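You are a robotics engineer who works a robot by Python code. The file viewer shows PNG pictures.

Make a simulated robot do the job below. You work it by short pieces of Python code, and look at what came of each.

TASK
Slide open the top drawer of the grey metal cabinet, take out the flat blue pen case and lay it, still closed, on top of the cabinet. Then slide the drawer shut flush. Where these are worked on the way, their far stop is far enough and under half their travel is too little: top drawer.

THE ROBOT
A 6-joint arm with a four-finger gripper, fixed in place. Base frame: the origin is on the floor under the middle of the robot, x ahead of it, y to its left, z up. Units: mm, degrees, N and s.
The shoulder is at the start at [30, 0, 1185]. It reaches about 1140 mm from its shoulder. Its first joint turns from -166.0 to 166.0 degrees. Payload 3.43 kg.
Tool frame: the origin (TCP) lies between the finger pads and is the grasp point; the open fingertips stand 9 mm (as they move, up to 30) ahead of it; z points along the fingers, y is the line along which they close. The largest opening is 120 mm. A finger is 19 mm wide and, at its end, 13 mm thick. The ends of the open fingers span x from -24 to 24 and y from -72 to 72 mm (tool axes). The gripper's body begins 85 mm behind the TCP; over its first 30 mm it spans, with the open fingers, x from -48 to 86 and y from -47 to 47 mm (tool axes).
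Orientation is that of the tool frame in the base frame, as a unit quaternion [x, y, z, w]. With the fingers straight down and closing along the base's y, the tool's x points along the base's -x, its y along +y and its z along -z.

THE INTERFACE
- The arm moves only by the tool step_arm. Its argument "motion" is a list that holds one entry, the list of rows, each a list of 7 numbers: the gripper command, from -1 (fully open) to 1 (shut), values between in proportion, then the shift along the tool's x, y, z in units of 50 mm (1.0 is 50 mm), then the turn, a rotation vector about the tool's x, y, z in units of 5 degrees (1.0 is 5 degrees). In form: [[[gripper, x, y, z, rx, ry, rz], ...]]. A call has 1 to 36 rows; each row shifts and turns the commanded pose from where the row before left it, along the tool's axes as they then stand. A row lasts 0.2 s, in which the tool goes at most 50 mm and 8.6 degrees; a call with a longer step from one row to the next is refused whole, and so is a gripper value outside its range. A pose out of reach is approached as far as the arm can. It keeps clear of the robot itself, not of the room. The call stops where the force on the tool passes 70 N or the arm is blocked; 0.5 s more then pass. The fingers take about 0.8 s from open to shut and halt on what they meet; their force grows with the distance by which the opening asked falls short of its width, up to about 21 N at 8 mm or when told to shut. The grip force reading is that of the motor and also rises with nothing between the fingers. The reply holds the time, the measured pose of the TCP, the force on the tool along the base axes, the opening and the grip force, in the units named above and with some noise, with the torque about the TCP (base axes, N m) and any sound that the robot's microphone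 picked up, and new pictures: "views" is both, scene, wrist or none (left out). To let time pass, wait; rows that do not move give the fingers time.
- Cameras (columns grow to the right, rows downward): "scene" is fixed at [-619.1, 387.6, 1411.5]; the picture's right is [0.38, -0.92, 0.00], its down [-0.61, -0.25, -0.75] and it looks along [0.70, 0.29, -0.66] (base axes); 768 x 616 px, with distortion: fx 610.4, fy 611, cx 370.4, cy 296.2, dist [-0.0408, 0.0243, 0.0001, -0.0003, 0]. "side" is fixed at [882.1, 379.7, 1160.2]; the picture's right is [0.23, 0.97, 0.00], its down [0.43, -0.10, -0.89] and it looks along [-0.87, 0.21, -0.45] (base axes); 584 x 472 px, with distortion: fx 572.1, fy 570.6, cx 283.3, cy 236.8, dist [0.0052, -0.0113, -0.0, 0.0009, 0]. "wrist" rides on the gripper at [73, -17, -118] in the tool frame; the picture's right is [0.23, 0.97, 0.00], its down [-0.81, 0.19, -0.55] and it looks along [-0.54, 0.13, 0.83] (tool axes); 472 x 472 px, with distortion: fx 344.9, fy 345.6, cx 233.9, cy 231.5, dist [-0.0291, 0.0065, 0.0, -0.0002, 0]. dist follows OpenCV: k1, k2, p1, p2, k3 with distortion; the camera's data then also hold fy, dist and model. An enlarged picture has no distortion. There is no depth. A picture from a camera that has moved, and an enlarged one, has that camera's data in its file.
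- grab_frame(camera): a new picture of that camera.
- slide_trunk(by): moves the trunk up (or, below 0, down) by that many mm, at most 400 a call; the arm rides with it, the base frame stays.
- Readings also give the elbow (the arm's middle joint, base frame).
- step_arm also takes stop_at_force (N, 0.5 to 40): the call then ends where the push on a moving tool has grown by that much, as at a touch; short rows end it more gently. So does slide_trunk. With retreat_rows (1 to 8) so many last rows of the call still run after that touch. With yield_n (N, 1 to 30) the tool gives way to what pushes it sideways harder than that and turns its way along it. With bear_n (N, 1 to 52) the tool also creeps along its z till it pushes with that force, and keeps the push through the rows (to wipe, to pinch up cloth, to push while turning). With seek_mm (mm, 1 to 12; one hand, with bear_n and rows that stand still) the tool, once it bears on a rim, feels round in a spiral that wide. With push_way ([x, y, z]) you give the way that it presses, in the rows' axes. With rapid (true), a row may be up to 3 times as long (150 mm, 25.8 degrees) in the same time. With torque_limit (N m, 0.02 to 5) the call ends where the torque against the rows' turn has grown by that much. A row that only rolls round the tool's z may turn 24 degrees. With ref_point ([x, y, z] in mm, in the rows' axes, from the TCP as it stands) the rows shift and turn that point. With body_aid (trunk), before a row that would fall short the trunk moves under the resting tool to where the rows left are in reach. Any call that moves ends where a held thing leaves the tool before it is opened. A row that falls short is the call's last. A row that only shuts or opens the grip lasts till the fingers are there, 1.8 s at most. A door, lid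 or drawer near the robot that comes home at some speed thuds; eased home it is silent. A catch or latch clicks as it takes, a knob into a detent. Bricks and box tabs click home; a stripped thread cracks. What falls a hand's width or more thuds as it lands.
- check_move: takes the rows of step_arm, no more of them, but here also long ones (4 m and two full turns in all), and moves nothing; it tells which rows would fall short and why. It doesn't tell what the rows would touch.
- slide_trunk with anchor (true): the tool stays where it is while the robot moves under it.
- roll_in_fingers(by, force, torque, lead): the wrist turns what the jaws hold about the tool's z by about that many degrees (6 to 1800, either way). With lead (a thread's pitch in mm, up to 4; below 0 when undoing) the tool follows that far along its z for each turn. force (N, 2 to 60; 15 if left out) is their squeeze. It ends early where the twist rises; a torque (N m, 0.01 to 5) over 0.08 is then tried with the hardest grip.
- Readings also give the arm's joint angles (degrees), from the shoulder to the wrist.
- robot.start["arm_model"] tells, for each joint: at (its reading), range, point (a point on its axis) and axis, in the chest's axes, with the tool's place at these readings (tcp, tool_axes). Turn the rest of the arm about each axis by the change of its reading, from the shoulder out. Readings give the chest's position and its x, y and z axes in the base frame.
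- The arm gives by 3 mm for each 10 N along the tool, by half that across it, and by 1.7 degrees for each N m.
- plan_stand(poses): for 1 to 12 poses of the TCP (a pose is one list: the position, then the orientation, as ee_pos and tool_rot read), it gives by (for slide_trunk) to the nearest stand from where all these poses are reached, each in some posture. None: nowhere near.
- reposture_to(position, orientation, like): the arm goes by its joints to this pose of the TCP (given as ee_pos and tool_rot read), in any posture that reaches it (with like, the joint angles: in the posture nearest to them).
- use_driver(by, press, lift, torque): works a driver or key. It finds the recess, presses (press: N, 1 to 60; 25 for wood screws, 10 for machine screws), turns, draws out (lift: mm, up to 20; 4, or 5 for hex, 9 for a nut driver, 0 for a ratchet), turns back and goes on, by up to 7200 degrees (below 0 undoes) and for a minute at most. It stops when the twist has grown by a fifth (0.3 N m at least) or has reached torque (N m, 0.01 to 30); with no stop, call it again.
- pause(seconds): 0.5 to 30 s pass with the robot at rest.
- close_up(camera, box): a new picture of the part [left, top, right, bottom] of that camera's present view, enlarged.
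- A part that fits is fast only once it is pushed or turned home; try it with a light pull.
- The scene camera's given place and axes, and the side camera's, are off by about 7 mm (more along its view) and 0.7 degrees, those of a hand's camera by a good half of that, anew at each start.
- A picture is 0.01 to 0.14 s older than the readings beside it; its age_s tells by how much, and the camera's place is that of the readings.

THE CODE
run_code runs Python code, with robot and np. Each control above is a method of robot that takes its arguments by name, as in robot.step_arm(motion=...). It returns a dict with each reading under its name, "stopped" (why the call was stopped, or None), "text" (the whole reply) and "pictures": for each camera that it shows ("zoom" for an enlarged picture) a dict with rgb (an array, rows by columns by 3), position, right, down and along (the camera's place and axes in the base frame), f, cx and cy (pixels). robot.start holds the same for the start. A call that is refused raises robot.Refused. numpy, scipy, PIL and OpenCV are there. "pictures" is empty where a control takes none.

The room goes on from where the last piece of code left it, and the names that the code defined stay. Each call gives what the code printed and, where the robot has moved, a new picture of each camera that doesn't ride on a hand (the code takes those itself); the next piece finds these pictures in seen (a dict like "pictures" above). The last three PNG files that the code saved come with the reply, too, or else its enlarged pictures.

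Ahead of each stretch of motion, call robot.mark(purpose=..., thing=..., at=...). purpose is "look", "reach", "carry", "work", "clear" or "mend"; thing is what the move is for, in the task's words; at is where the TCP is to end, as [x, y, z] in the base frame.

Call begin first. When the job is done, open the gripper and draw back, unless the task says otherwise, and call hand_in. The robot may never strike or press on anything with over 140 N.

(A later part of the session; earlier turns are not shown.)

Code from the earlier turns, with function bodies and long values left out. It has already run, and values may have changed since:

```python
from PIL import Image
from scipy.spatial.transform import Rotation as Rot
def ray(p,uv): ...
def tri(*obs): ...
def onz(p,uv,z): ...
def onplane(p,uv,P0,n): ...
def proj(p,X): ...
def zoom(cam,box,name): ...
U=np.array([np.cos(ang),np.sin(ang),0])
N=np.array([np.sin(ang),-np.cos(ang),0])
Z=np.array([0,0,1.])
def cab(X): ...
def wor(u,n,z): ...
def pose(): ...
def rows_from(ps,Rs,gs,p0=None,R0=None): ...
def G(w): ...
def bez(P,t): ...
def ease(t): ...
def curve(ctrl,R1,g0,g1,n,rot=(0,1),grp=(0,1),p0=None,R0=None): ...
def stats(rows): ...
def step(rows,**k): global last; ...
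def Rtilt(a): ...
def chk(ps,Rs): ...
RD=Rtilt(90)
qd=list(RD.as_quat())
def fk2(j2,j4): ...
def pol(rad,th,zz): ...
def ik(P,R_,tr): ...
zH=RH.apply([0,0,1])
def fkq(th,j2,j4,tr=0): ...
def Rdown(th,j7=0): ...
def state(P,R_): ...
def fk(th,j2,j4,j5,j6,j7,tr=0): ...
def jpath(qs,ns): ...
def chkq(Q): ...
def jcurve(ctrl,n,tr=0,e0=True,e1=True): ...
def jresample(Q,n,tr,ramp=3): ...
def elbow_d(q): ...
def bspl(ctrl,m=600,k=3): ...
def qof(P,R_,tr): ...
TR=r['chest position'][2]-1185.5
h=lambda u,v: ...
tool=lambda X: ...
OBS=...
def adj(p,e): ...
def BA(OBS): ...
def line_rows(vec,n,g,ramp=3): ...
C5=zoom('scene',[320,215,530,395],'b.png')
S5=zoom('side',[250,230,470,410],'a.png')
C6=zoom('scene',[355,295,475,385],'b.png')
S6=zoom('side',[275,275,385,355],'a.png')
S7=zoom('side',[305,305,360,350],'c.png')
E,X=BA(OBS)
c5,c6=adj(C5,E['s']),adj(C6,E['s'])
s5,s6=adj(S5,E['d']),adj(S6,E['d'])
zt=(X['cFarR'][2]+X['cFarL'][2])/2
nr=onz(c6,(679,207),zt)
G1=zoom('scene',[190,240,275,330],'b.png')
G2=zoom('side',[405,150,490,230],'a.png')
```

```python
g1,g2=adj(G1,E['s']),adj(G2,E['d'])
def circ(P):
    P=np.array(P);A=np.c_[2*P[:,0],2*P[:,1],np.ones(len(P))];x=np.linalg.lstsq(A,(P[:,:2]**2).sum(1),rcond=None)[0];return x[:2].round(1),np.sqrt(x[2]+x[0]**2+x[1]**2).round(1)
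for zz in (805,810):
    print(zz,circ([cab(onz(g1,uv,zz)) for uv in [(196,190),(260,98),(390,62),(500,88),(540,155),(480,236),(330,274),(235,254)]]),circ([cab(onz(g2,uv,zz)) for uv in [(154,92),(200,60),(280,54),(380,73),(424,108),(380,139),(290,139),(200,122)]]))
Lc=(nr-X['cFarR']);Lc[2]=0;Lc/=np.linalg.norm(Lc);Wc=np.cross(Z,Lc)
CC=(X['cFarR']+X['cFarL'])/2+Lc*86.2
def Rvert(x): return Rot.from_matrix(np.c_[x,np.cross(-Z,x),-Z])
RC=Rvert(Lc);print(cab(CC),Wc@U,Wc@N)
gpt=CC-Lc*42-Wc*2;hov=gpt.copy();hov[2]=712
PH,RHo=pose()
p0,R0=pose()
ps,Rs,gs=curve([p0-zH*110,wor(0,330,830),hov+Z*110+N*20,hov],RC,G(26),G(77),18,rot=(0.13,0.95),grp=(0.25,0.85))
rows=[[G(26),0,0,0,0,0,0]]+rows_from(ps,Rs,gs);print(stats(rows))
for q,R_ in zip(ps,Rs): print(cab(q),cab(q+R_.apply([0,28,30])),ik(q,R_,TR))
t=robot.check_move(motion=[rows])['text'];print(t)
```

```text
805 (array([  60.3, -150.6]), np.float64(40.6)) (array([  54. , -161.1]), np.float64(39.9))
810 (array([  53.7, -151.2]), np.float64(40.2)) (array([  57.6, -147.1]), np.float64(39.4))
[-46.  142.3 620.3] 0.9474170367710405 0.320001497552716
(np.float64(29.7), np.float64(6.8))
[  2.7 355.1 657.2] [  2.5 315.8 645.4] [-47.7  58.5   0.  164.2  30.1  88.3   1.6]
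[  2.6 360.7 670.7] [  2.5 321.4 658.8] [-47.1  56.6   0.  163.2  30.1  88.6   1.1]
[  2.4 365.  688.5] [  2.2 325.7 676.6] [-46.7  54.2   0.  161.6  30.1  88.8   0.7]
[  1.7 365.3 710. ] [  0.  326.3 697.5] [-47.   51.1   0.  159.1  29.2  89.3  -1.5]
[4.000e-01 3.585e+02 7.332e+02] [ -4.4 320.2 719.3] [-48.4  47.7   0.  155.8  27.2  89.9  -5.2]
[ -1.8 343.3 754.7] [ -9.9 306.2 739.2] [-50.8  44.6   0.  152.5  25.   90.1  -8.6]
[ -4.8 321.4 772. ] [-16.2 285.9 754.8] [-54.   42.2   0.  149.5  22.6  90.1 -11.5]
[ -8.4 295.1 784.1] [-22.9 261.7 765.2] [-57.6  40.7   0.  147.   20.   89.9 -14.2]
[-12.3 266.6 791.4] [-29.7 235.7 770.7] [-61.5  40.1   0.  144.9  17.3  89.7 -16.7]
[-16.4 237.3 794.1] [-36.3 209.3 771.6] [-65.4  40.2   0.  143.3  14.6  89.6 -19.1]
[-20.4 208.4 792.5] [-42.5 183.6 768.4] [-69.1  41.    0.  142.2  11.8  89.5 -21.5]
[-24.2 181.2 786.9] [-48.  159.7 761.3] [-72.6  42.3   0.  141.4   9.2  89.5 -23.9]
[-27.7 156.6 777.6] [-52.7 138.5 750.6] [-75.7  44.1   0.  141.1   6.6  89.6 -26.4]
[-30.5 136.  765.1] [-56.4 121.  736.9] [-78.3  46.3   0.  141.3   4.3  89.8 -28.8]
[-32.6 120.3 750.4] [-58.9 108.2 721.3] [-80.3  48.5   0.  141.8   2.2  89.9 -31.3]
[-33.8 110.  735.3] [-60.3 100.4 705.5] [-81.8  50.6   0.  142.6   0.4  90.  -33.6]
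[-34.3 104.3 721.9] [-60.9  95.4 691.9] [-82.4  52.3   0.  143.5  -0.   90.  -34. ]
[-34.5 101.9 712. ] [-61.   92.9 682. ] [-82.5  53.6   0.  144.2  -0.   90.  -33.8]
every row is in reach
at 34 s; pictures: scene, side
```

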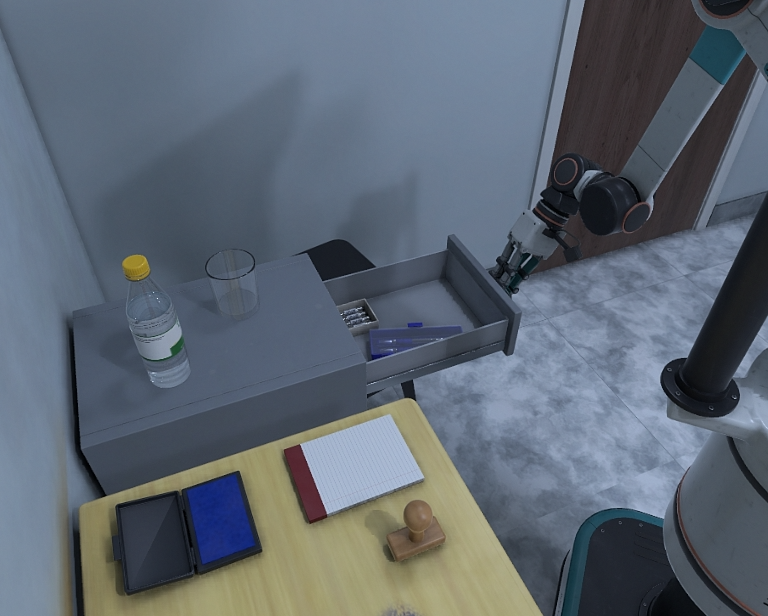

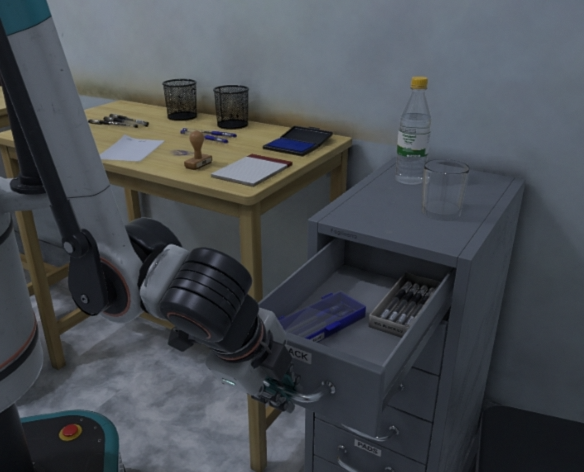

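```python
robot.mark(purpose='clear',thing='top drawer handle',at=[float(x) for x in ps[2]])
r=robot.step_arm(motion=[[[G(26),0,0,0,0,0,0]]]);last=r;print(r['grip_width'],r['ee_pos'],r['ft_force'])
PH,RHo=pose();p0,R0=pose()
ps,Rs,gs=curve([p0-zH*110,wor(0,330,810),hov+Z*90+N*20,hov],RC,G(26),G(77),17,rot=(0.14,0.97),grp=(0.28,0.85))
rows=rows_from(ps,Rs,gs);print(stats(rows))
robot.mark(purpose='reach',thing='flat blue pen case',at=[float(gpt[0]),float(gpt[1]),629.])
r=step(rows,views='wrist');W6=r['pictures']['wrist']
Image.fromarray(W6['rgb']).resize((944,944),Image.LANCZOS).save('w6.png')
C7=zoom('scene',[320,240,490,400],'b.png');S8=zoom('side',[270,215,440,365],'a.png')
```

```text
26.5 [316.9, 502.9, 647.5] [0.0, -1.1, -0.4]
(np.float64(30.1), np.float64(7.2))
t: 38.1
ee_pos: [115.6, 653.1, 711.9]
tool_rot: [0.849, -0.528, 0.003, -0.002]
ft_force: [-0.2, 0.3, 0.5]
torque: [0.0, 0.01, 0.0]
grip_width: 75.3
gripper_force: 0.0
joint angles: [-82.6, 52.8, 0.0, 144.4, -0.3, 89.7, -33.6]
elbow: [72.9, 326.6, 1271.4]
joints allow a turn about the tool's z of: [200.0, -130.0]
trunk travel left (down, up): [-7.0, 533.0]
chest position: [2.4, 4.9, 1019.3]
chest axes: [[1.0, 0.0, -0.0008], [0.0, 1.0, -0.0041], [0.0008, 0.0041, 1.0]]
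cab [-34.5 101.8 711.9] stopped None
at 38 s; pictures: scene, side, w6.png, b.png, a.png
```

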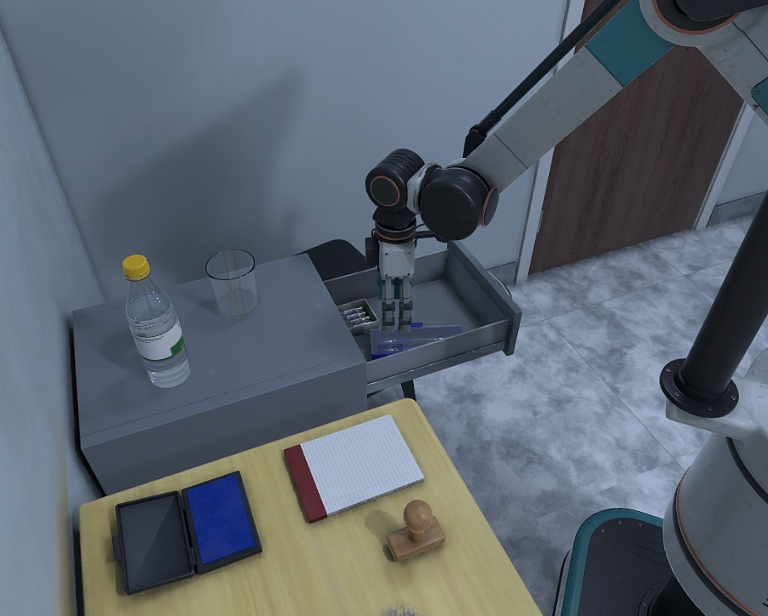

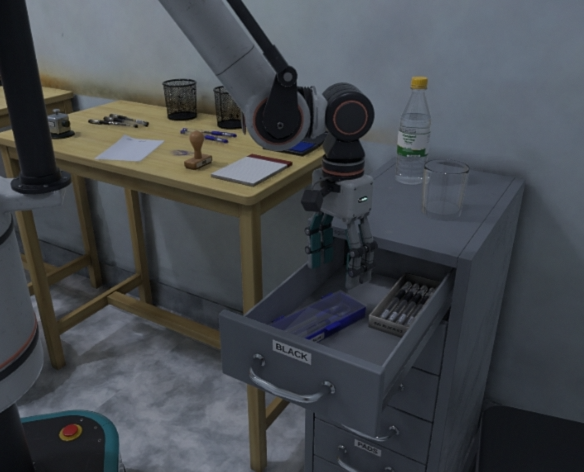

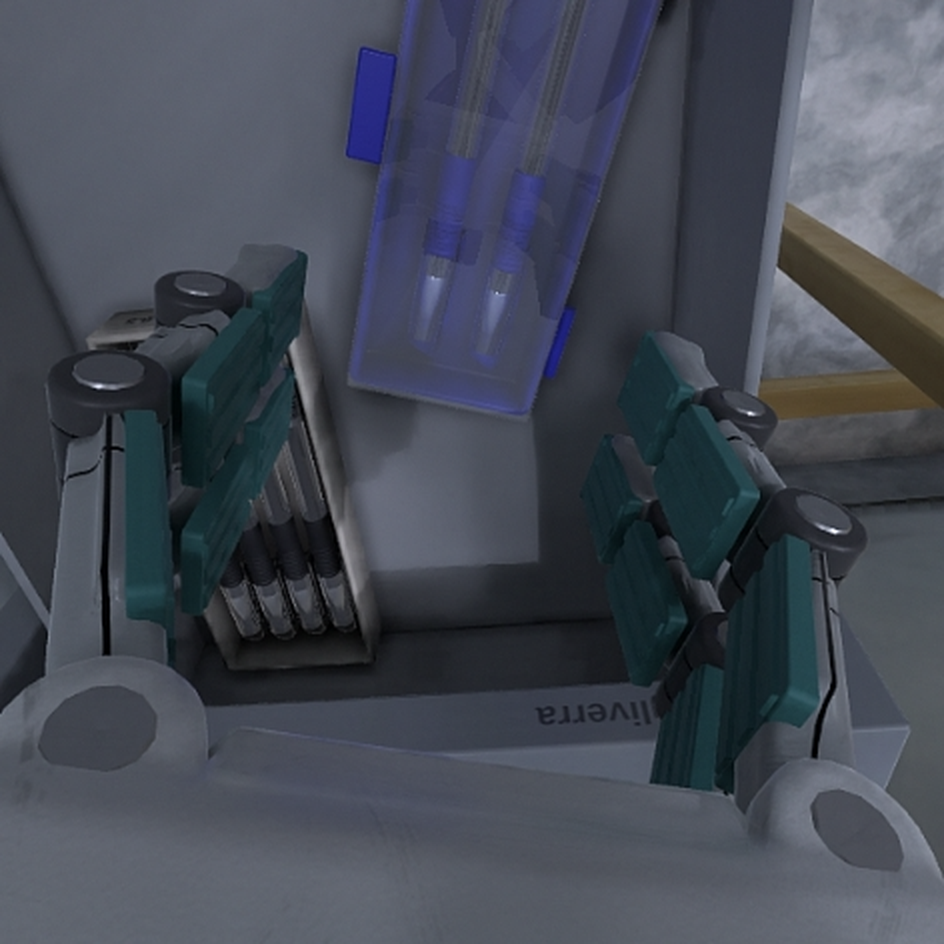

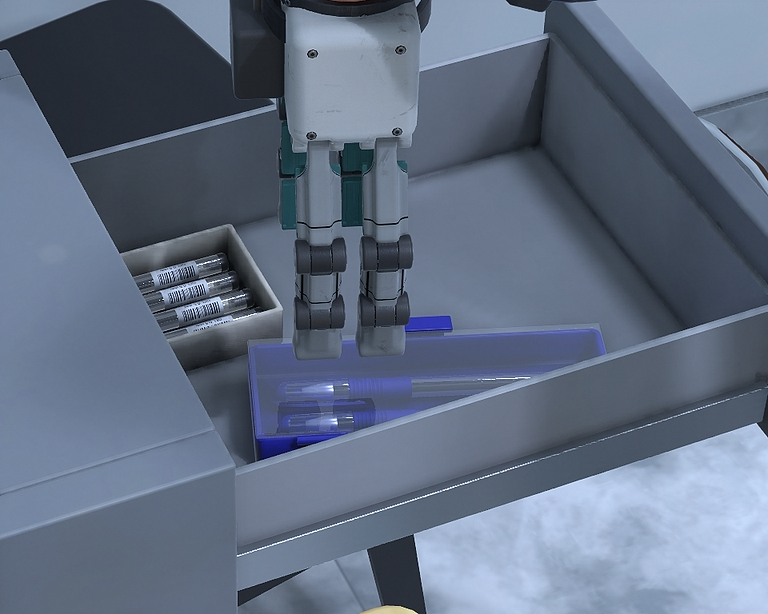

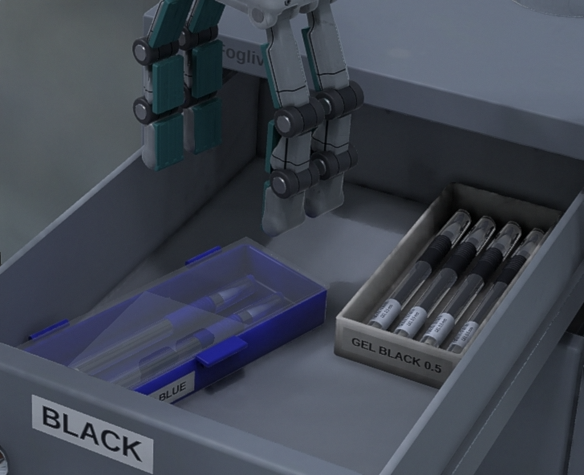

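```python
p0,R0=pose()
OBS['cFarR'].append(('w',W6,h(347,384)));OBS['cFarL'].append(('w',W6,h(529,421)))
OBS['tabFar'].append(('w',W6,h(346,156)));OBS['tabNear'].append(('w',W6,h(361,46)))
OBS['hingeFar'].append(('w',W6,h(551,376)))
OBS['tipR']=[('w',W6,h(307,252)),('d',S8,(262,231))]
OBS['tipL']=[('w',W6,h(647,332)),('d',S8,(157,170))]
OBS['knL']=[('w',W6,h(738,406)),('d',S8,(140,109))]
OBS['kn2L']=[('w',W6,h(823,513)),('d',S8,(140,51))]
OBS['knR']=[('w',W6,h(199,285)),('d',S8,(279,186))]
OBS['kn2R']=[('w',W6,h(108,371)),('d',S8,(283,123))]
E,X=BA(OBS);print({c:e.round(2) for c,e in E.items()})
for n in ['cFarR','cFarL','tabFar','tabNear','hingeFar','boxFL','tipR','tipL','knR','knL','kn2R','kn2L','FL','FR']: print(n,cab(X[n]),tool(X[n]))
w6=adj(W6,E['w'])
for nm,pp in (('adj',w6),('raw',W6)):
    print(nm,'case',[tool(onz(pp,h(*uv),620.3)) for uv in [(347,384),(405,2),(529,421),(663,2),(346,156),(557,377),(574,312)]])
    print('wall',[tool(onz(pp,h(*uv),669.5)) for uv in [(794,5),(770,200),(748,385)]])
    print('tips',[tool(onplane(pp,h(*uv),p0+R0.apply([24,0,0]),R0.apply([1,0,0]))) for uv in [(307,252),(647,332)]])
```

```text
cost 17.148341938117085
{'w': array([-0.03,  0.28,  0.45, -0.18,  0.32,  0.21]), 'd': array([-0.49,  0.44,  0.27, -0.14, -0.06,  0.58]), 's': array([-0.2 ,  2.72, -3.86, -0.09, -0.2 ,  0.08])}
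cFarR [  8.5  72.6 620.1] [-41.8 -30.8  91.9]
cFarL [-52.4  52.  619.8] [-41.8  33.6  91.7]
tabFar [ -5.3 144.  621.7] [ 30.3 -40.7  90.6]
tabNear [-14.3 170.2 621.7] [ 57.9 -40.6  90.6]
hingeFar [-60.7  68.6 619.3] [-23.3  36.1  92.3]
boxFL [ 23.1  97.  619.6] [-23.4 -52.3  92.6]
tipR [ -4.4 135.5 683.9] [ 22.1 -39.1  28.3]
tipL [-76.7 111.1 685.8] [22.3 37.2 26. ]
knR [  6.8 140.7 716.2] [ 23.5 -51.6  -3.8]
knL [-86.5 109.4 718.4] [23.9 46.8 -6.8]
kn2R [  7.  141.5 750.9] [ 24.3 -52.3 -38.6]
kn2L [-87.6 110.3 752.2] [ 25.2  47.3 -40.5]
FL [-146.8    3.7  715.8] [-56.8 137.8  -5. ]
FR [151.7   5.  715.5] [-151.5 -145.3   -3.1]
adj case [array([-41.5, -30.6,  91.7]), array([ 70. , -31.2,  92. ]), array([-41.4,  33.6,  91.3]), array([85.4, 32.9, 91.6]), array([ 30.1, -40.8,  92. ]), array([-22.7,  38. ,  91.3]), array([ 0.5, 36.5, 91.4])]
wall [array([88.1, 46.5, 42.4]), array([53. , 58.8, 42.2]), array([ 8.9, 74.6, 41.9])]
tips [array([ 24. , -38.3,  23. ]), array([24. , 35.3, 21.1])]
raw case [array([-40.8, -32.3,  91.7]), array([ 70.8, -32.9,  92. ]), array([-40.4,  31.9,  91.3]), array([86.2, 31.3, 91.7]), array([ 30.8, -42.5,  92. ]), array([-21.8,  36.4,  91.3]), array([ 1.4, 34.8, 91.4])]
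wall [array([88.8, 45.2, 42.4]), array([53.7, 57.4, 42.2]), array([ 9.8, 73. , 42. ])]
tips [array([ 24. , -39.7,  24.7]), array([24. , 35. , 23.3])]
at 38 s; pictures: none, as the robot has not moved
```

```python
gpt=p0+R0.apply([3,4,84.5]);print(cab(gpt))
mid=gpt.copy();mid[2]=654
robot.mark(purpose='reach',thing='flat blue pen case',at=[float(x) for x in gpt])
ps,Rs,gs=curve([mid+Z*35,mid],RC,G(77),G(77),5)
r=step(rows_from(ps,Rs,gs),views='wrist');W7=r['pictures']['wrist']
Image.fromarray(W7['rgb']).resize((944,944),Image.LANCZOS).save('w7.png')
C8=zoom('scene',[340,280,450,380],'b.png');S9=zoom('side',[285,250,395,340],'a.png')
```

```text
[-38.8 103.8 627.4]
t: 39.4
ee_pos: [114.3, 648.1, 653.4]
tool_rot: [0.849, -0.528, -0.004, 0.0]
ft_force: [0.9, 0.0, -0.3]
torque: [-0.01, 0.01, -0.03]
grip_width: 75.3
gripper_force: 0.1
joint angles: [-82.5, 59.1, 0.0, 150.0, 0.5, 89.5, -33.7]
elbow: [75.9, 354.1, 1234.1]
joints allow a turn about the tool's z of: [200.0, -130.0]
trunk travel left (down, up): [-7.0, 533.0]
chest position: [2.4, 5.0, 1019.3]
chest axes: [[1.0, 0.0, -0.0008], [0.0, 1.0, -0.0042], [0.0008, 0.0042, 1.0]]
cab [-39.  104.4 653.4] stopped None
at 39 s; pictures: scene, side, w7.png, b.png, a.png
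```

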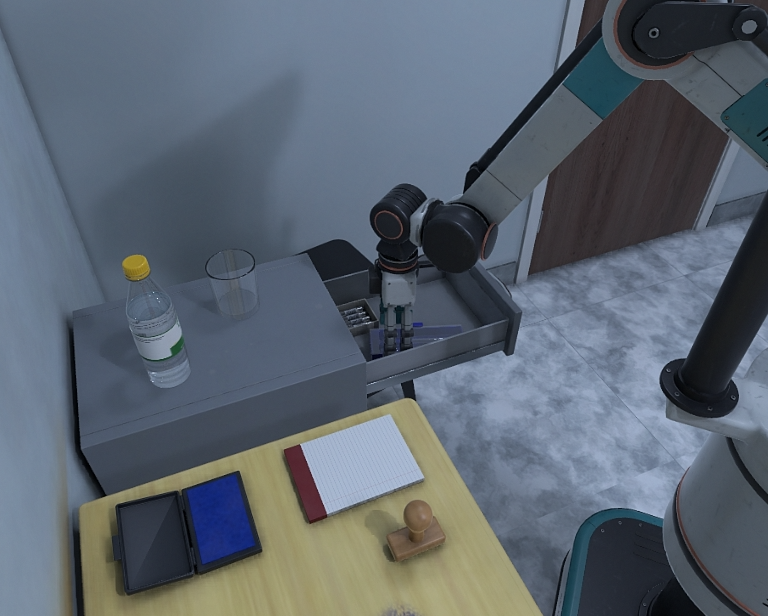

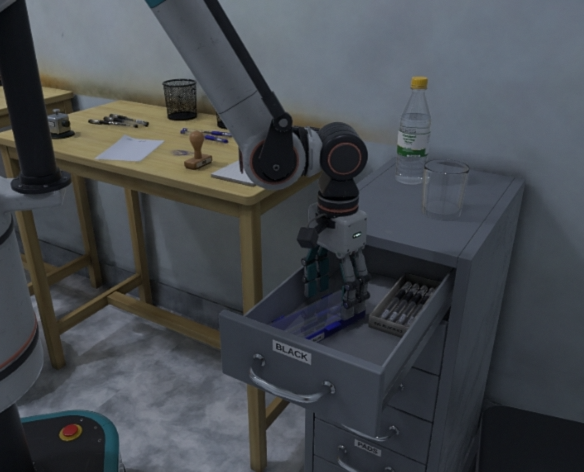

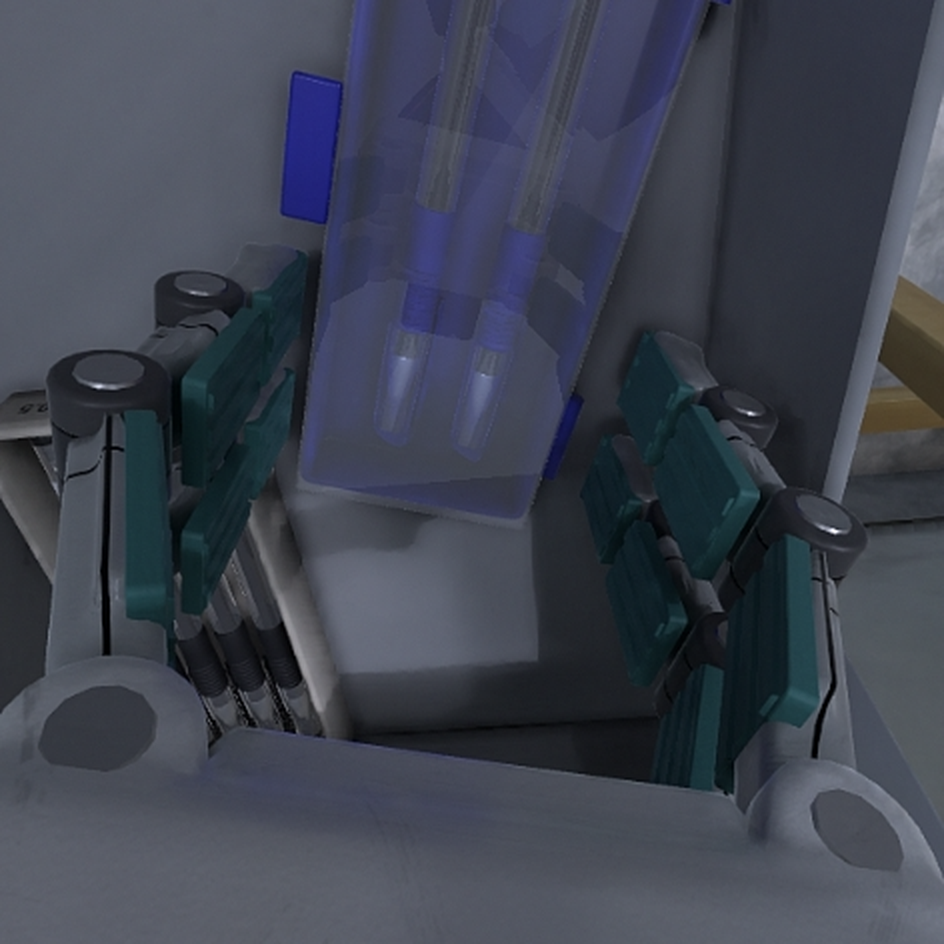

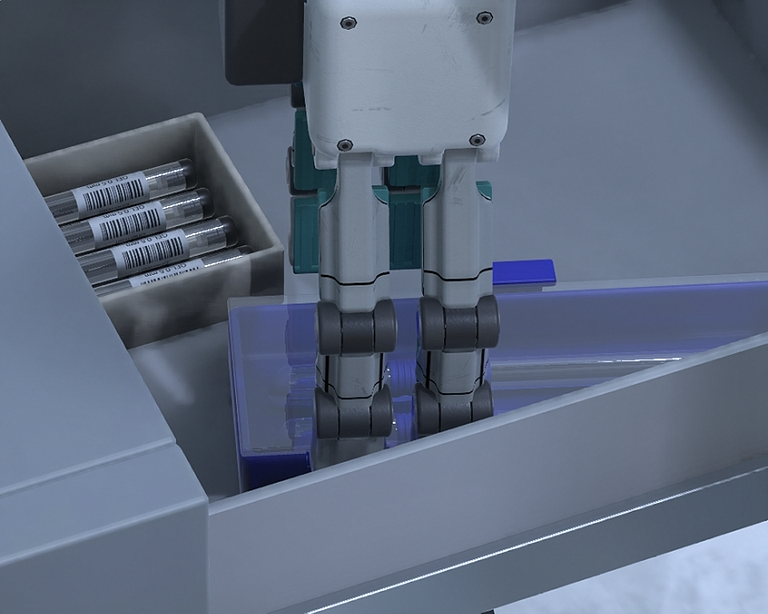

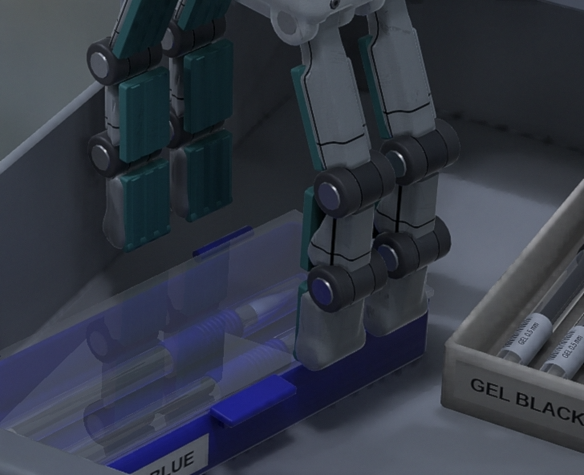

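```python
p0,R0=pose()
OBS['cFarR'].append(('w',W7,h(297,484)));OBS['cFarL'].append(('w',W7,h(526,530)))
OBS['tabFar'].append(('w',W7,h(281,215)));OBS['tabNear'].append(('w',W7,h(293,70)))
OBS['hingeFar'].append(('w',W7,h(550,477)))
OBS['tipR2']=[('w',W7,h(307,252)),('d',S9,(295,361))]
OBS['tipL2']=[('w',W7,h(647,332)),('d',S9,(131,250))]
OBS['knL2']=[('w',W7,h(738,406)),('d',S9,(99,156))]
OBS['knR2']=[('w',W7,h(199,285)),('d',S9,(320,291))]
E,X=BA(OBS);print({c:e.round(2) for c,e in E.items()})
for n in ['cFarR','cFarL','tabFar','tabNear','hingeFar','boxFL','tipR2','tipL2','knR2','knL2','FL','FR']: print(n,cab(X[n]),tool(X[n]))
w7=adj(W7,E['w']);zc=X['cFarR'][2]
print('case',[tool(onz(w7,h(*uv),zc)) for uv in [(297,484),(354,2),(526,530),(709,4),(281,215),(557,478),(584,399)]])
s9=adj(S9,E['d'])
print('floor',tool(onplane(s9,(427,357),X['cFarR'],R0.apply([0,1,0]))),tool(onplane(s9,(434,298),X['cFarR'],R0.apply([0,1,0]))))
```

```text
cost 23.668944659179267
{'w': array([ 0.52,  0.57,  0.34, -0.17,  0.23,  0.09]), 'd': array([-0.04,  0.07,  0.52, -0.15, -0.08,  0.55]), 's': array([ 0.18,  2.16, -3.44, -0.11, -0.23,  0.05])}
cFarR [  8.6  72.6 619.5] [-45.3 -34.9  34.1]
cFarL [-52.5  51.8 620.2] [-45.3  29.6  33.6]
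tabFar [ -5.3 143.9 621.8] [ 26.7 -44.7  31.2]
tabNear [-14.1 170.  622. ] [ 54.3 -44.7  30.8]
hingeFar [-60.1  68.6 619.2] [-27.   31.4  34.5]
boxFL [ 23.1  96.8 619.8] [-27.  -56.4  33.6]
tipR2 [ -9.8 136.6 625.1] [ 21.2 -38.1  28. ]
tipL2 [-81.5 112.9 628.9] [21.8 37.5 24.5]
knR2 [  1.  142.5 658.3] [ 23.1 -50.1  -5.2]
knL2 [-91.6 110.8 660. ] [22.9 47.8 -6.6]
FL [-146.7    3.8  716. ] [-61.1 134.6 -61.6]
FR [151.6   4.7 715.6] [-156.1 -148.1  -61.8]
case [array([-44.3, -35.1,  34.1]), array([ 67.5, -35.4,  33.3]), array([-45.9,  29.8,  34.3]), array([82.5, 28.3, 33.5]), array([ 26. , -45.2,  33.5]), array([-26.6,  32.9,  34.2]), array([-1.9, 32.3, 34. ])]
floor [-43.7 -34.9  58.1] [-45.2 -34.9  35.8]
at 39 s; pictures: none, as the robot has not moved
```

```python
d=-Z*26.5+R0.apply([-0.3,-0.8,0])
r=step(line_rows(d,6,G(77),ramp=1),stop_at_force=4)
if r['stopped'] is None:
    r=step([[G(64),0,0,0,0,0,0],[1,0,0,0,0,0,0]],views='wrist')
W8=robot.grab_frame(camera='wrist')['pictures']['wrist']
Image.fromarray(W8['rgb']).resize((944,944),Image.LANCZOS).save('w8.png')
C9=zoom('scene',[340,280,470,380],'b.png');S10=zoom('side',[275,260,395,350],'a.png')
```

```text
t: 41.0
ee_pos: [116.0, 648.5, 627.9]
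tool_rot: [0.849, -0.528, -0.004, 0.0]
ft_force: [0.2, -0.2, -1.4]
torque: [0.0, 0.05, -0.02]
grip_width: 75.3
gripper_force: 0.0
joint angles: [-82.4, 62.3, 0.0, 151.9, 0.5, 89.5, -33.8]
elbow: [77.1, 365.9, 1213.4]
joints allow a turn about the tool's z of: [200.0, -130.0]
trunk travel left (down, up): [-7.0, 533.0]
chest position: [2.5, 4.9, 1019.3]
chest axes: [[1.0, 0.0, -0.0008], [0.0, 1.0, -0.0041], [0.0008, 0.0041, 1.0]]
cab [-37.5 105.4 627.9] stopped None
t: 41.9
ee_pos: [115.1, 647.6, 629.9]
tool_rot: [0.85, -0.527, -0.004, 0.0]
ft_force: [0.2, 1.0, 1.3]
mean force: [0.22, 0.47, 0.96]
torque: [0.02, -0.02, 0.09]
grip_width: 68.1
gripper_force: 20.5
joint angles: [-82.4, 62.2, 0.0, 151.8, 0.4, 89.6, -34.0]
elbow: [79.0, 364.8, 1210.1]
joints allow a turn about the tool's z of: [200.0, -130.0]
trunk travel left (down, up): [-7.0, 533.0]
chest position: [2.4, 4.8, 1019.3]
chest axes: [[1.0, 0.0, -0.0008], [0.0, 1.0, -0.004], [0.0008, 0.004, 1.0]]
cab [-38.7 105.4 629.9] stopped None
at 42 s; pictures: scene, side, w8.png, b.png, a.png
```

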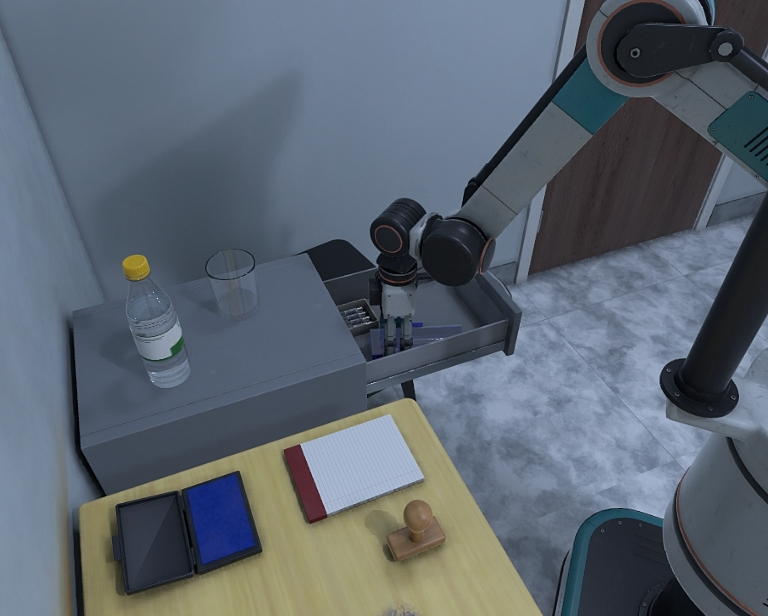

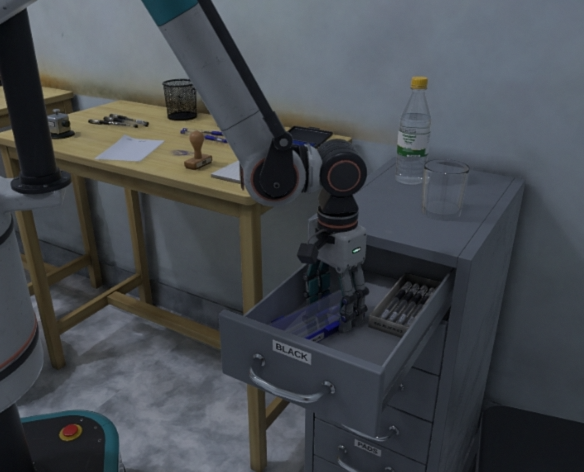

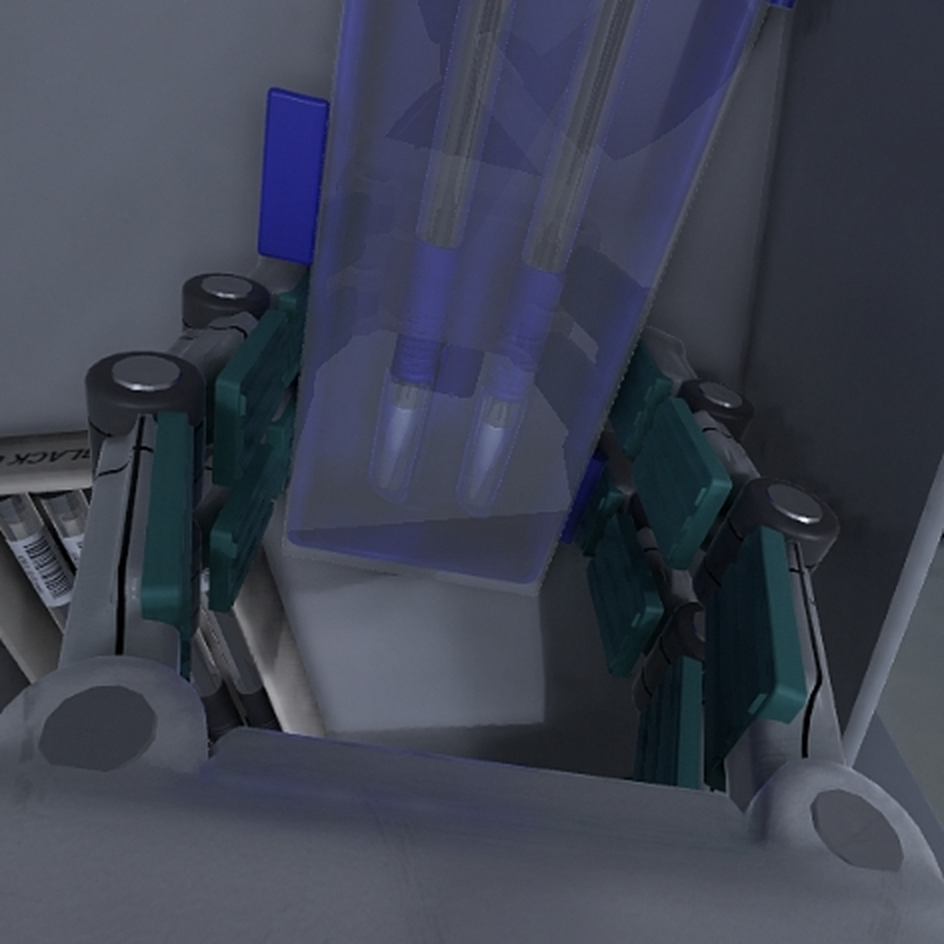

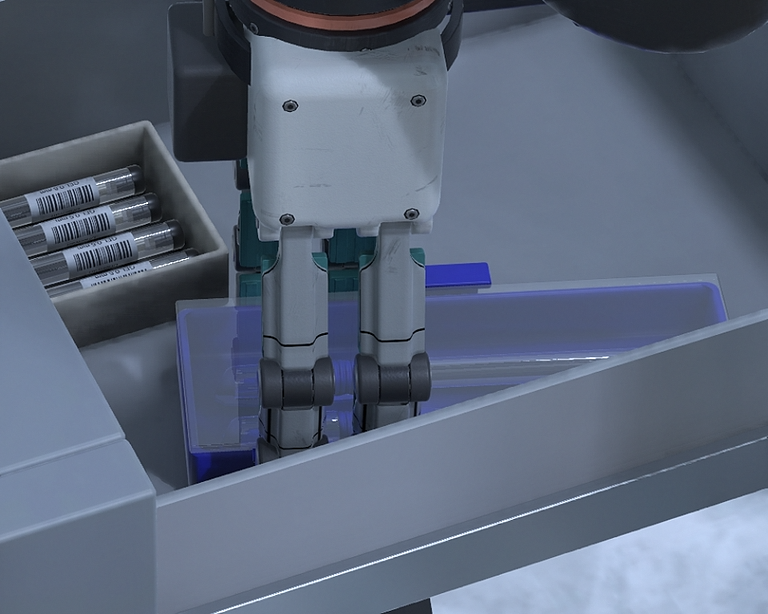

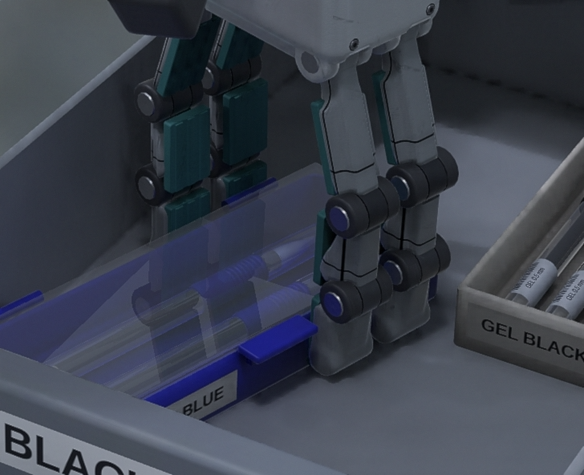

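```python
PC,RCg=pose()
place=wor(98,-44,750)
robot.mark(purpose='carry',thing='flat blue pen case',at=[float(x) for x in place])
r=step(line_rows(Z*32+U*4,5,1,ramp=2),views='wrist');W9=r['pictures']['wrist']
Image.fromarray(W9['rgb']).resize((944,944),Image.LANCZOS).save('w9.png')
C10=zoom('scene',[340,270,480,380],'b.png');S11=zoom('side',[265,250,395,350],'a.png')
```

```text
t: 43.2
ee_pos: [117.8, 652.4, 661.0]
tool_rot: [0.85, -0.527, -0.005, 0.001]
ft_force: [0.0, 0.4, -0.9]
torque: [0.03, 0.01, -0.03]
grip_width: 68.1
gripper_force: 19.5
joint angles: [-82.2, 58.7, 0.0, 149.0, 0.5, 89.6, -34.1]
elbow: [77.5, 353.3, 1235.4]
joints allow a turn about the tool's z of: [200.0, -130.0]
trunk travel left (down, up): [-7.0, 533.0]
chest position: [2.4, 4.8, 1019.3]
chest axes: [[1.0, 0.0, -0.0008], [0.0, 1.0, -0.0041], [0.0008, 0.0041, 1.0]]
cab [-33.4 103.9 661. ] stopped None
at 43 s; pictures: scene, side, w9.png, b.png, a.png
```

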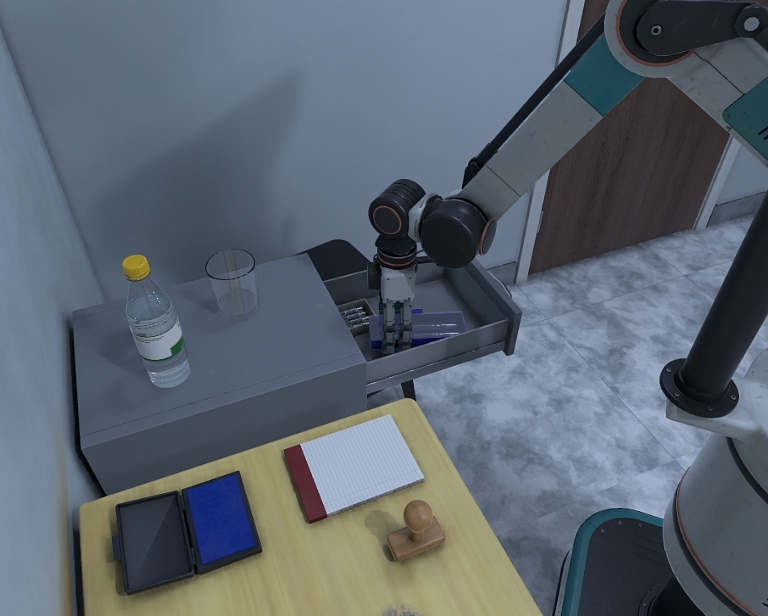

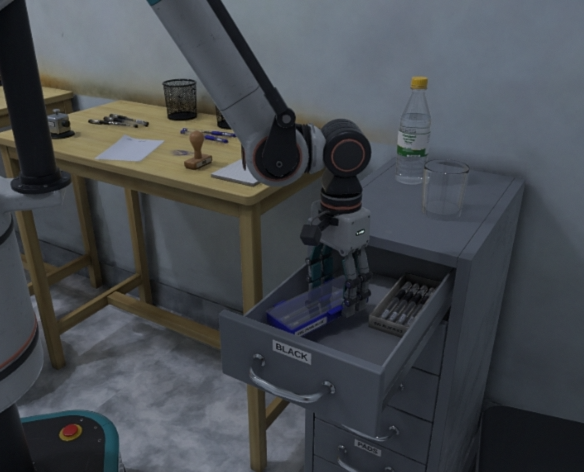

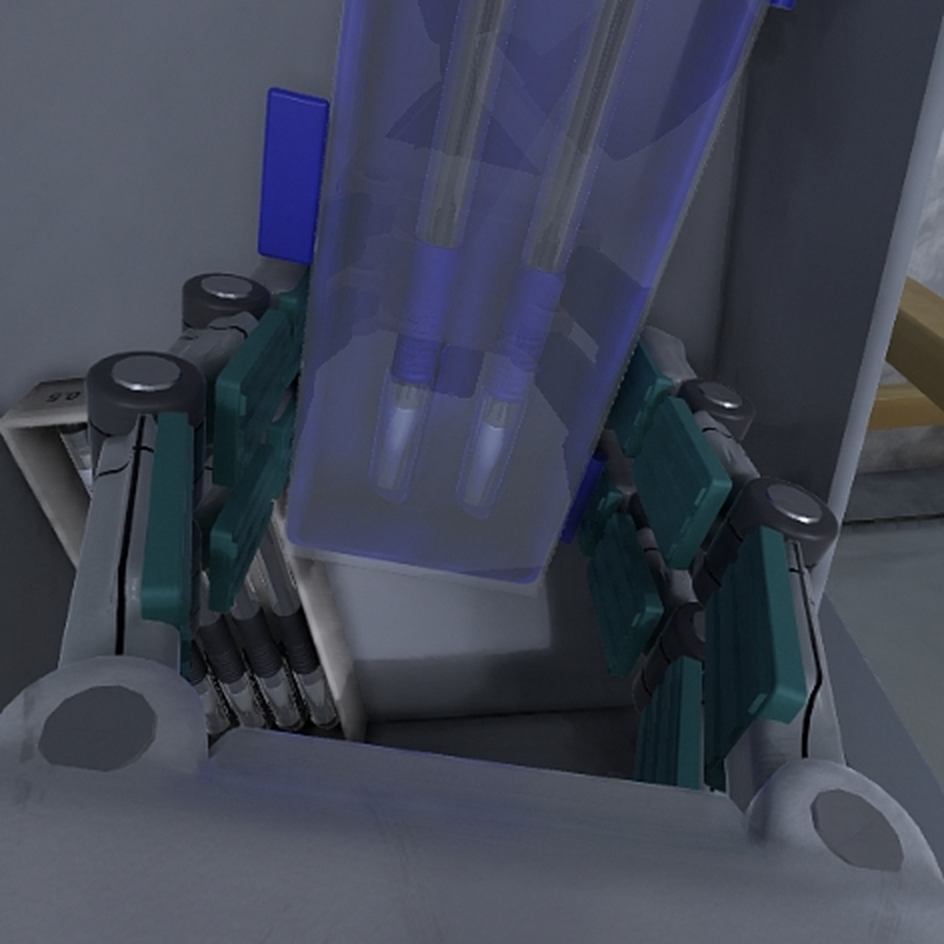

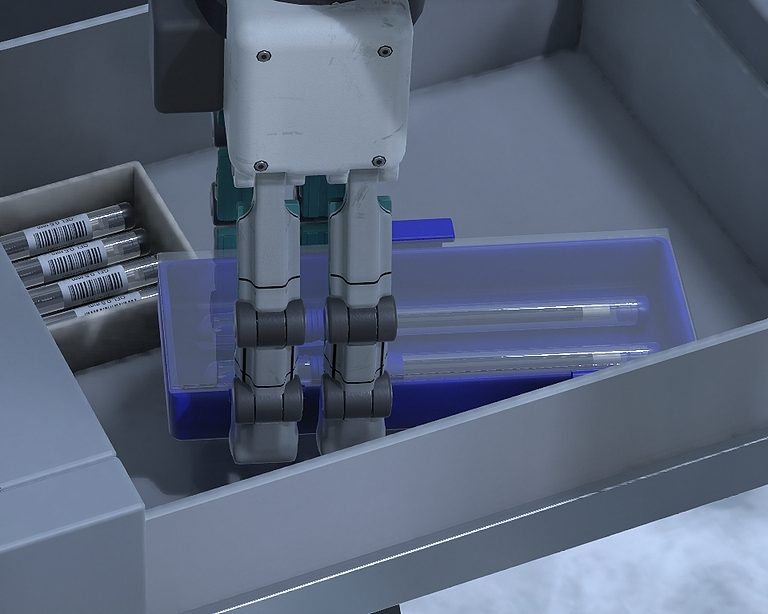

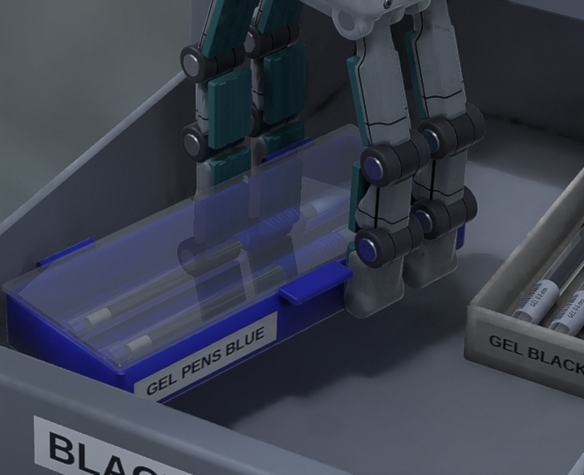

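```python
p0,R0=pose()
xg=RCg.apply([1,0,0]);yaw=np.degrees(np.arctan2(np.cross(xg,-U)[2],xg@-U))
RP=Rot.from_rotvec([0,0,yaw],degrees=True)*RCg
zplace=PC[2]+(715.8-595.8)
place=wor(96,-40,zplace);above=place+Z*12
ps,Rs,gs=curve([wor(-22,104,790),wor(10,85,805),wor(96,-38,800),above],RP,1,1,18,rot=(0.25,0.88))
cor=np.array([[x,y,34] for x in np.linspace(-46,126,8) for y in (-50,50)])
ok=True
for q,R_ in zip(ps,Rs):
    c=np.array([cab(v) for v in q+R_.apply(cor)])
    print(cab(q),'minn',c[:,1].min(),'minu',c[:,0].min(),'z',c[:,2].min(),ik(q,R_,TR)[:2])
    if c[:,1].min()<12 and c[:,2].min()<724: ok=False
rows=rows_from(ps,Rs,gs);print(stats(rows),ok)
t=robot.check_move(motion=[rows])['text'];print(t)
if ok and 'every row' in t:
    robot.mark(purpose='carry',thing='flat blue pen case',at=[float(x) for x in place])
    r=step(rows,views='wrist');W10=r['pictures']['wrist']
    Image.fromarray(W10['rgb']).resize((944,944),Image.LANCZOS).save('w10.png')
    C11=zoom('scene',[195,190,385,360],'b.png');S12=zoom('side',[350,150,510,285],'a.png')
```

```text
[-32.8 103.9 668.3] minn 44.0 minu -120.5 z 633.0 [-82.1  58.5]
[-31.6 103.7 678.7] minn 43.9 minu -119.4 z 643.4 [-82.   57.4]
[-29.9 103.3 691.8] minn 43.5 minu -117.6 z 656.5 [-82.  56.]
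[-27.3 102.4 707. ] minn 42.5 minu -115.1 z 671.7 [-81.9  54.5]
[-23.5 100.4 723.9] minn 40.6 minu -111.2 z 688.6 [-81.8  53. ]
[-17.8  96.6 741.6] minn 34.6 minu -112.5 z 706.4 [-81.8  51.7]
[ -9.6  89.9 758.7] minn 24.6 minu -116.6 z 723.5 [-81.9  50.9]
[  1.5  79.4 773. ] minn 12.0 minu -116.2 z 737.8 [-82.   50.9]
[ 14.4  65.8 783. ] minn -2.5 minu -111.8 z 747.9 [-82.3  51.9]
[ 27.9  50.3 788.8] minn -17.2 minu -104.1 z 753.7 [-82.7  53.5]
[ 41.1  34.3 791.4] minn -31.2 minu -93.8 z 756.3 [-83.   55.7]
[ 53.6  18.5 791.6] minn -43.8 minu -81.6 z 756.5 [-83.4  58.1]
[ 65.1   3.5 789.9] minn -54.8 minu -68.0 z 754.8 [-83.8  60.7]
[ 75.4 -10.3 786.7] minn -63.9 minu -54.0 z 751.6 [-84.1  63.4]
[ 84.  -22.3 782. ] minn -72.4 minu -41.8 z 747.0 [-84.4  66. ]
[ 90.7 -31.8 776. ] minn -82.0 minu -35.0 z 741.0 [-84.6  68.4]
[ 94.9 -38.  768.8] minn -88.2 minu -30.9 z 733.7 [-84.7  70.2]
[ 96.  -40.  761.9] minn -90.1 minu -29.8 z 726.8 [-84.8  71.2]
(np.float64(21.3), np.float64(8.3)) True
every row is in reach
t: 47.1
ee_pos: [106.0, 845.7, 759.5]
tool_rot: [-0.385, 0.923, 0.002, 0.003]
ft_force: [-0.6, 0.5, -0.7]
torque: [0.03, 0.0, 0.05]
grip_width: 68.1
gripper_force: 20.8
joint angles: [-84.9, 69.9, 0.0, 113.7, -0.3, 89.4, 39.6]
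elbow: [67.9, 390.2, 1164.3]
joints allow a turn about the tool's z of: [130.0, -210.0]
trunk travel left (down, up): [-7.0, 533.0]
chest position: [-0.0, 5.3, 1019.1]
chest axes: [[1.0, 0.0, -0.0007], [0.0, 1.0, -0.0051], [0.0007, 0.0051, 1.0]]
cab [ 94.9 -41.2 759.5] stopped None
at 47 s; pictures: scene, side, w10.png, b.png, a.png
```

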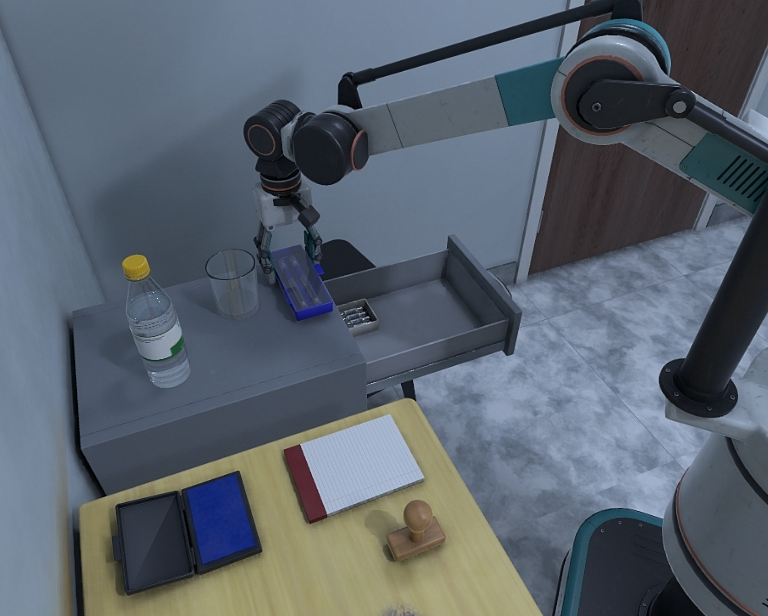

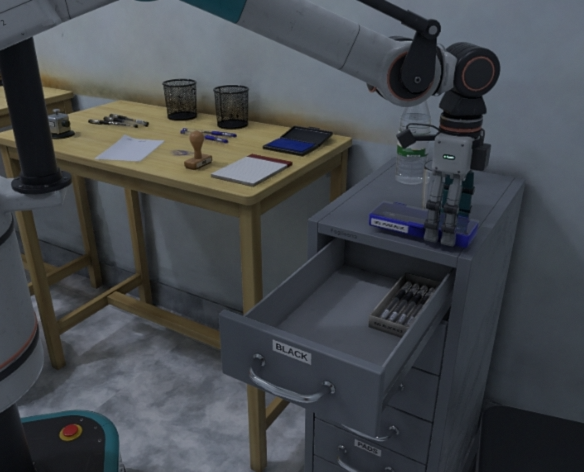

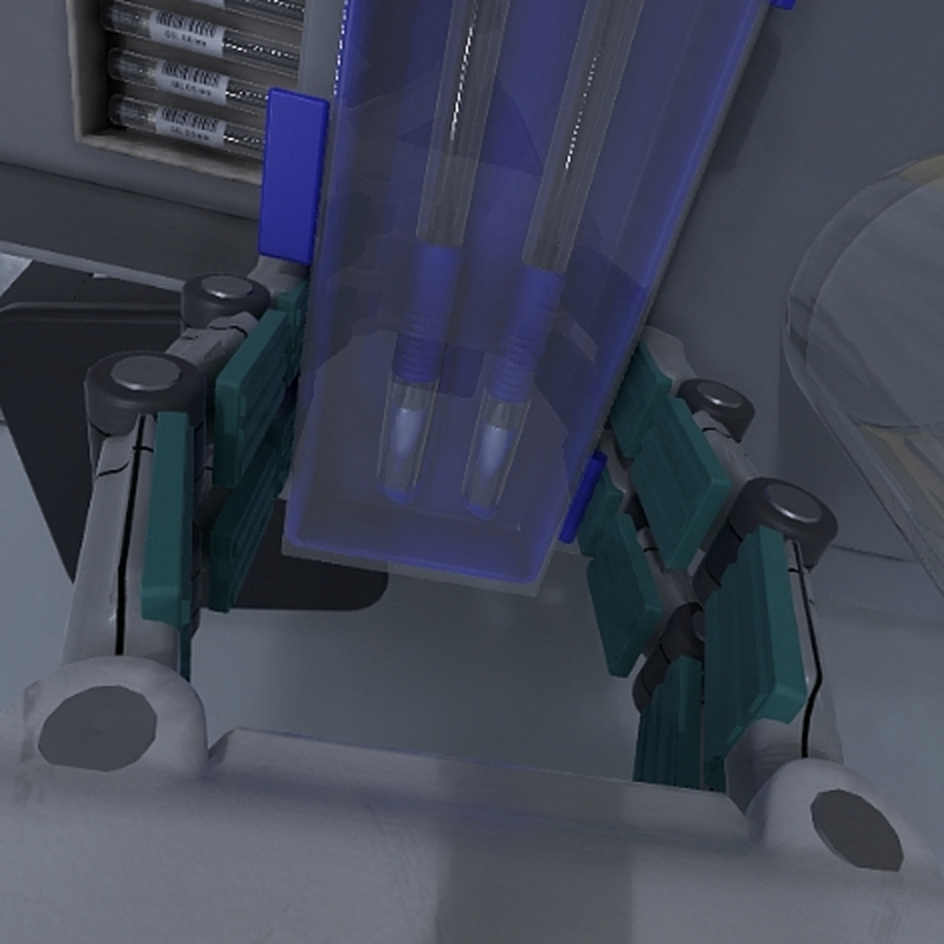

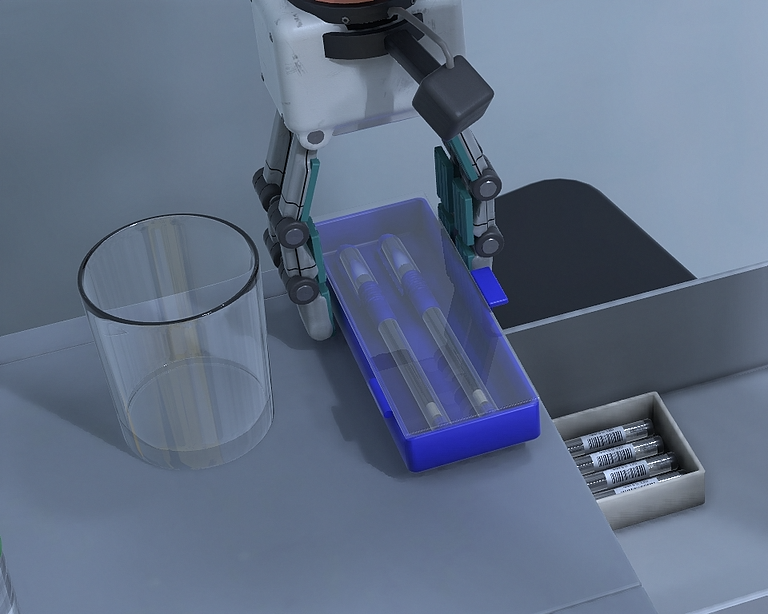

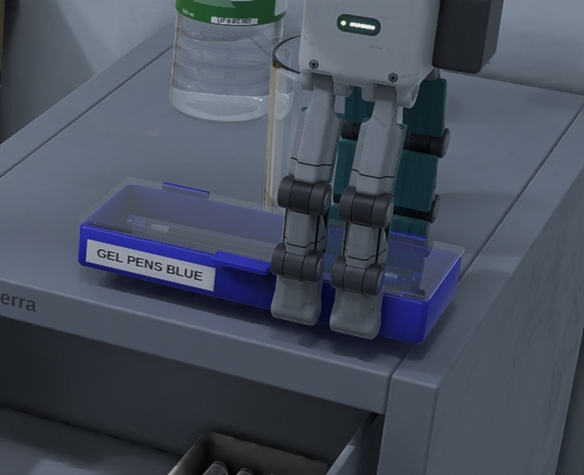

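```python
r=step(line_rows(-Z*14,9,1,ramp=0),stop_at_force=3,views='wrist');W11=r['pictures']['wrist']
C12=zoom('scene',[195,190,385,360],'b.png');S13=zoom('side',[350,150,510,285],'a.png')
```

```text
t: 49.4
ee_pos: [105.6, 845.4, 749.5]
tool_rot: [-0.385, 0.923, 0.002, 0.003]
ft_force: [-0.2, 0.9, -0.5]
torque: [0.03, -0.02, -0.03]
grip_width: 67.8
gripper_force: 20.2
joint angles: [-84.9, 70.7, 0.0, 114.5, -0.3, 89.4, 39.6]
elbow: [63.1, 392.9, 1160.6]
joints allow a turn about the tool's z of: [130.0, -210.0]
trunk travel left (down, up): [-7.0, 533.0]
chest position: [-0.1, 5.2, 1019.1]
chest axes: [[1.0, 0.0, -0.0007], [0.0, 1.0, -0.005], [0.0007, 0.005, 1.0]]
stopped in row 9: the force on the tool changed by as much as was asked; the commanded pose now lies on the row's line, as far along as the tool got
cab [ 94.4 -41.2 749.5] stopped stopped in row 9: the force on the tool changed by as much as was asked; the commanded pose now lies on the row's line, as far along as the tool got
at 49 s; pictures: scene, side, b.png, a.png
```

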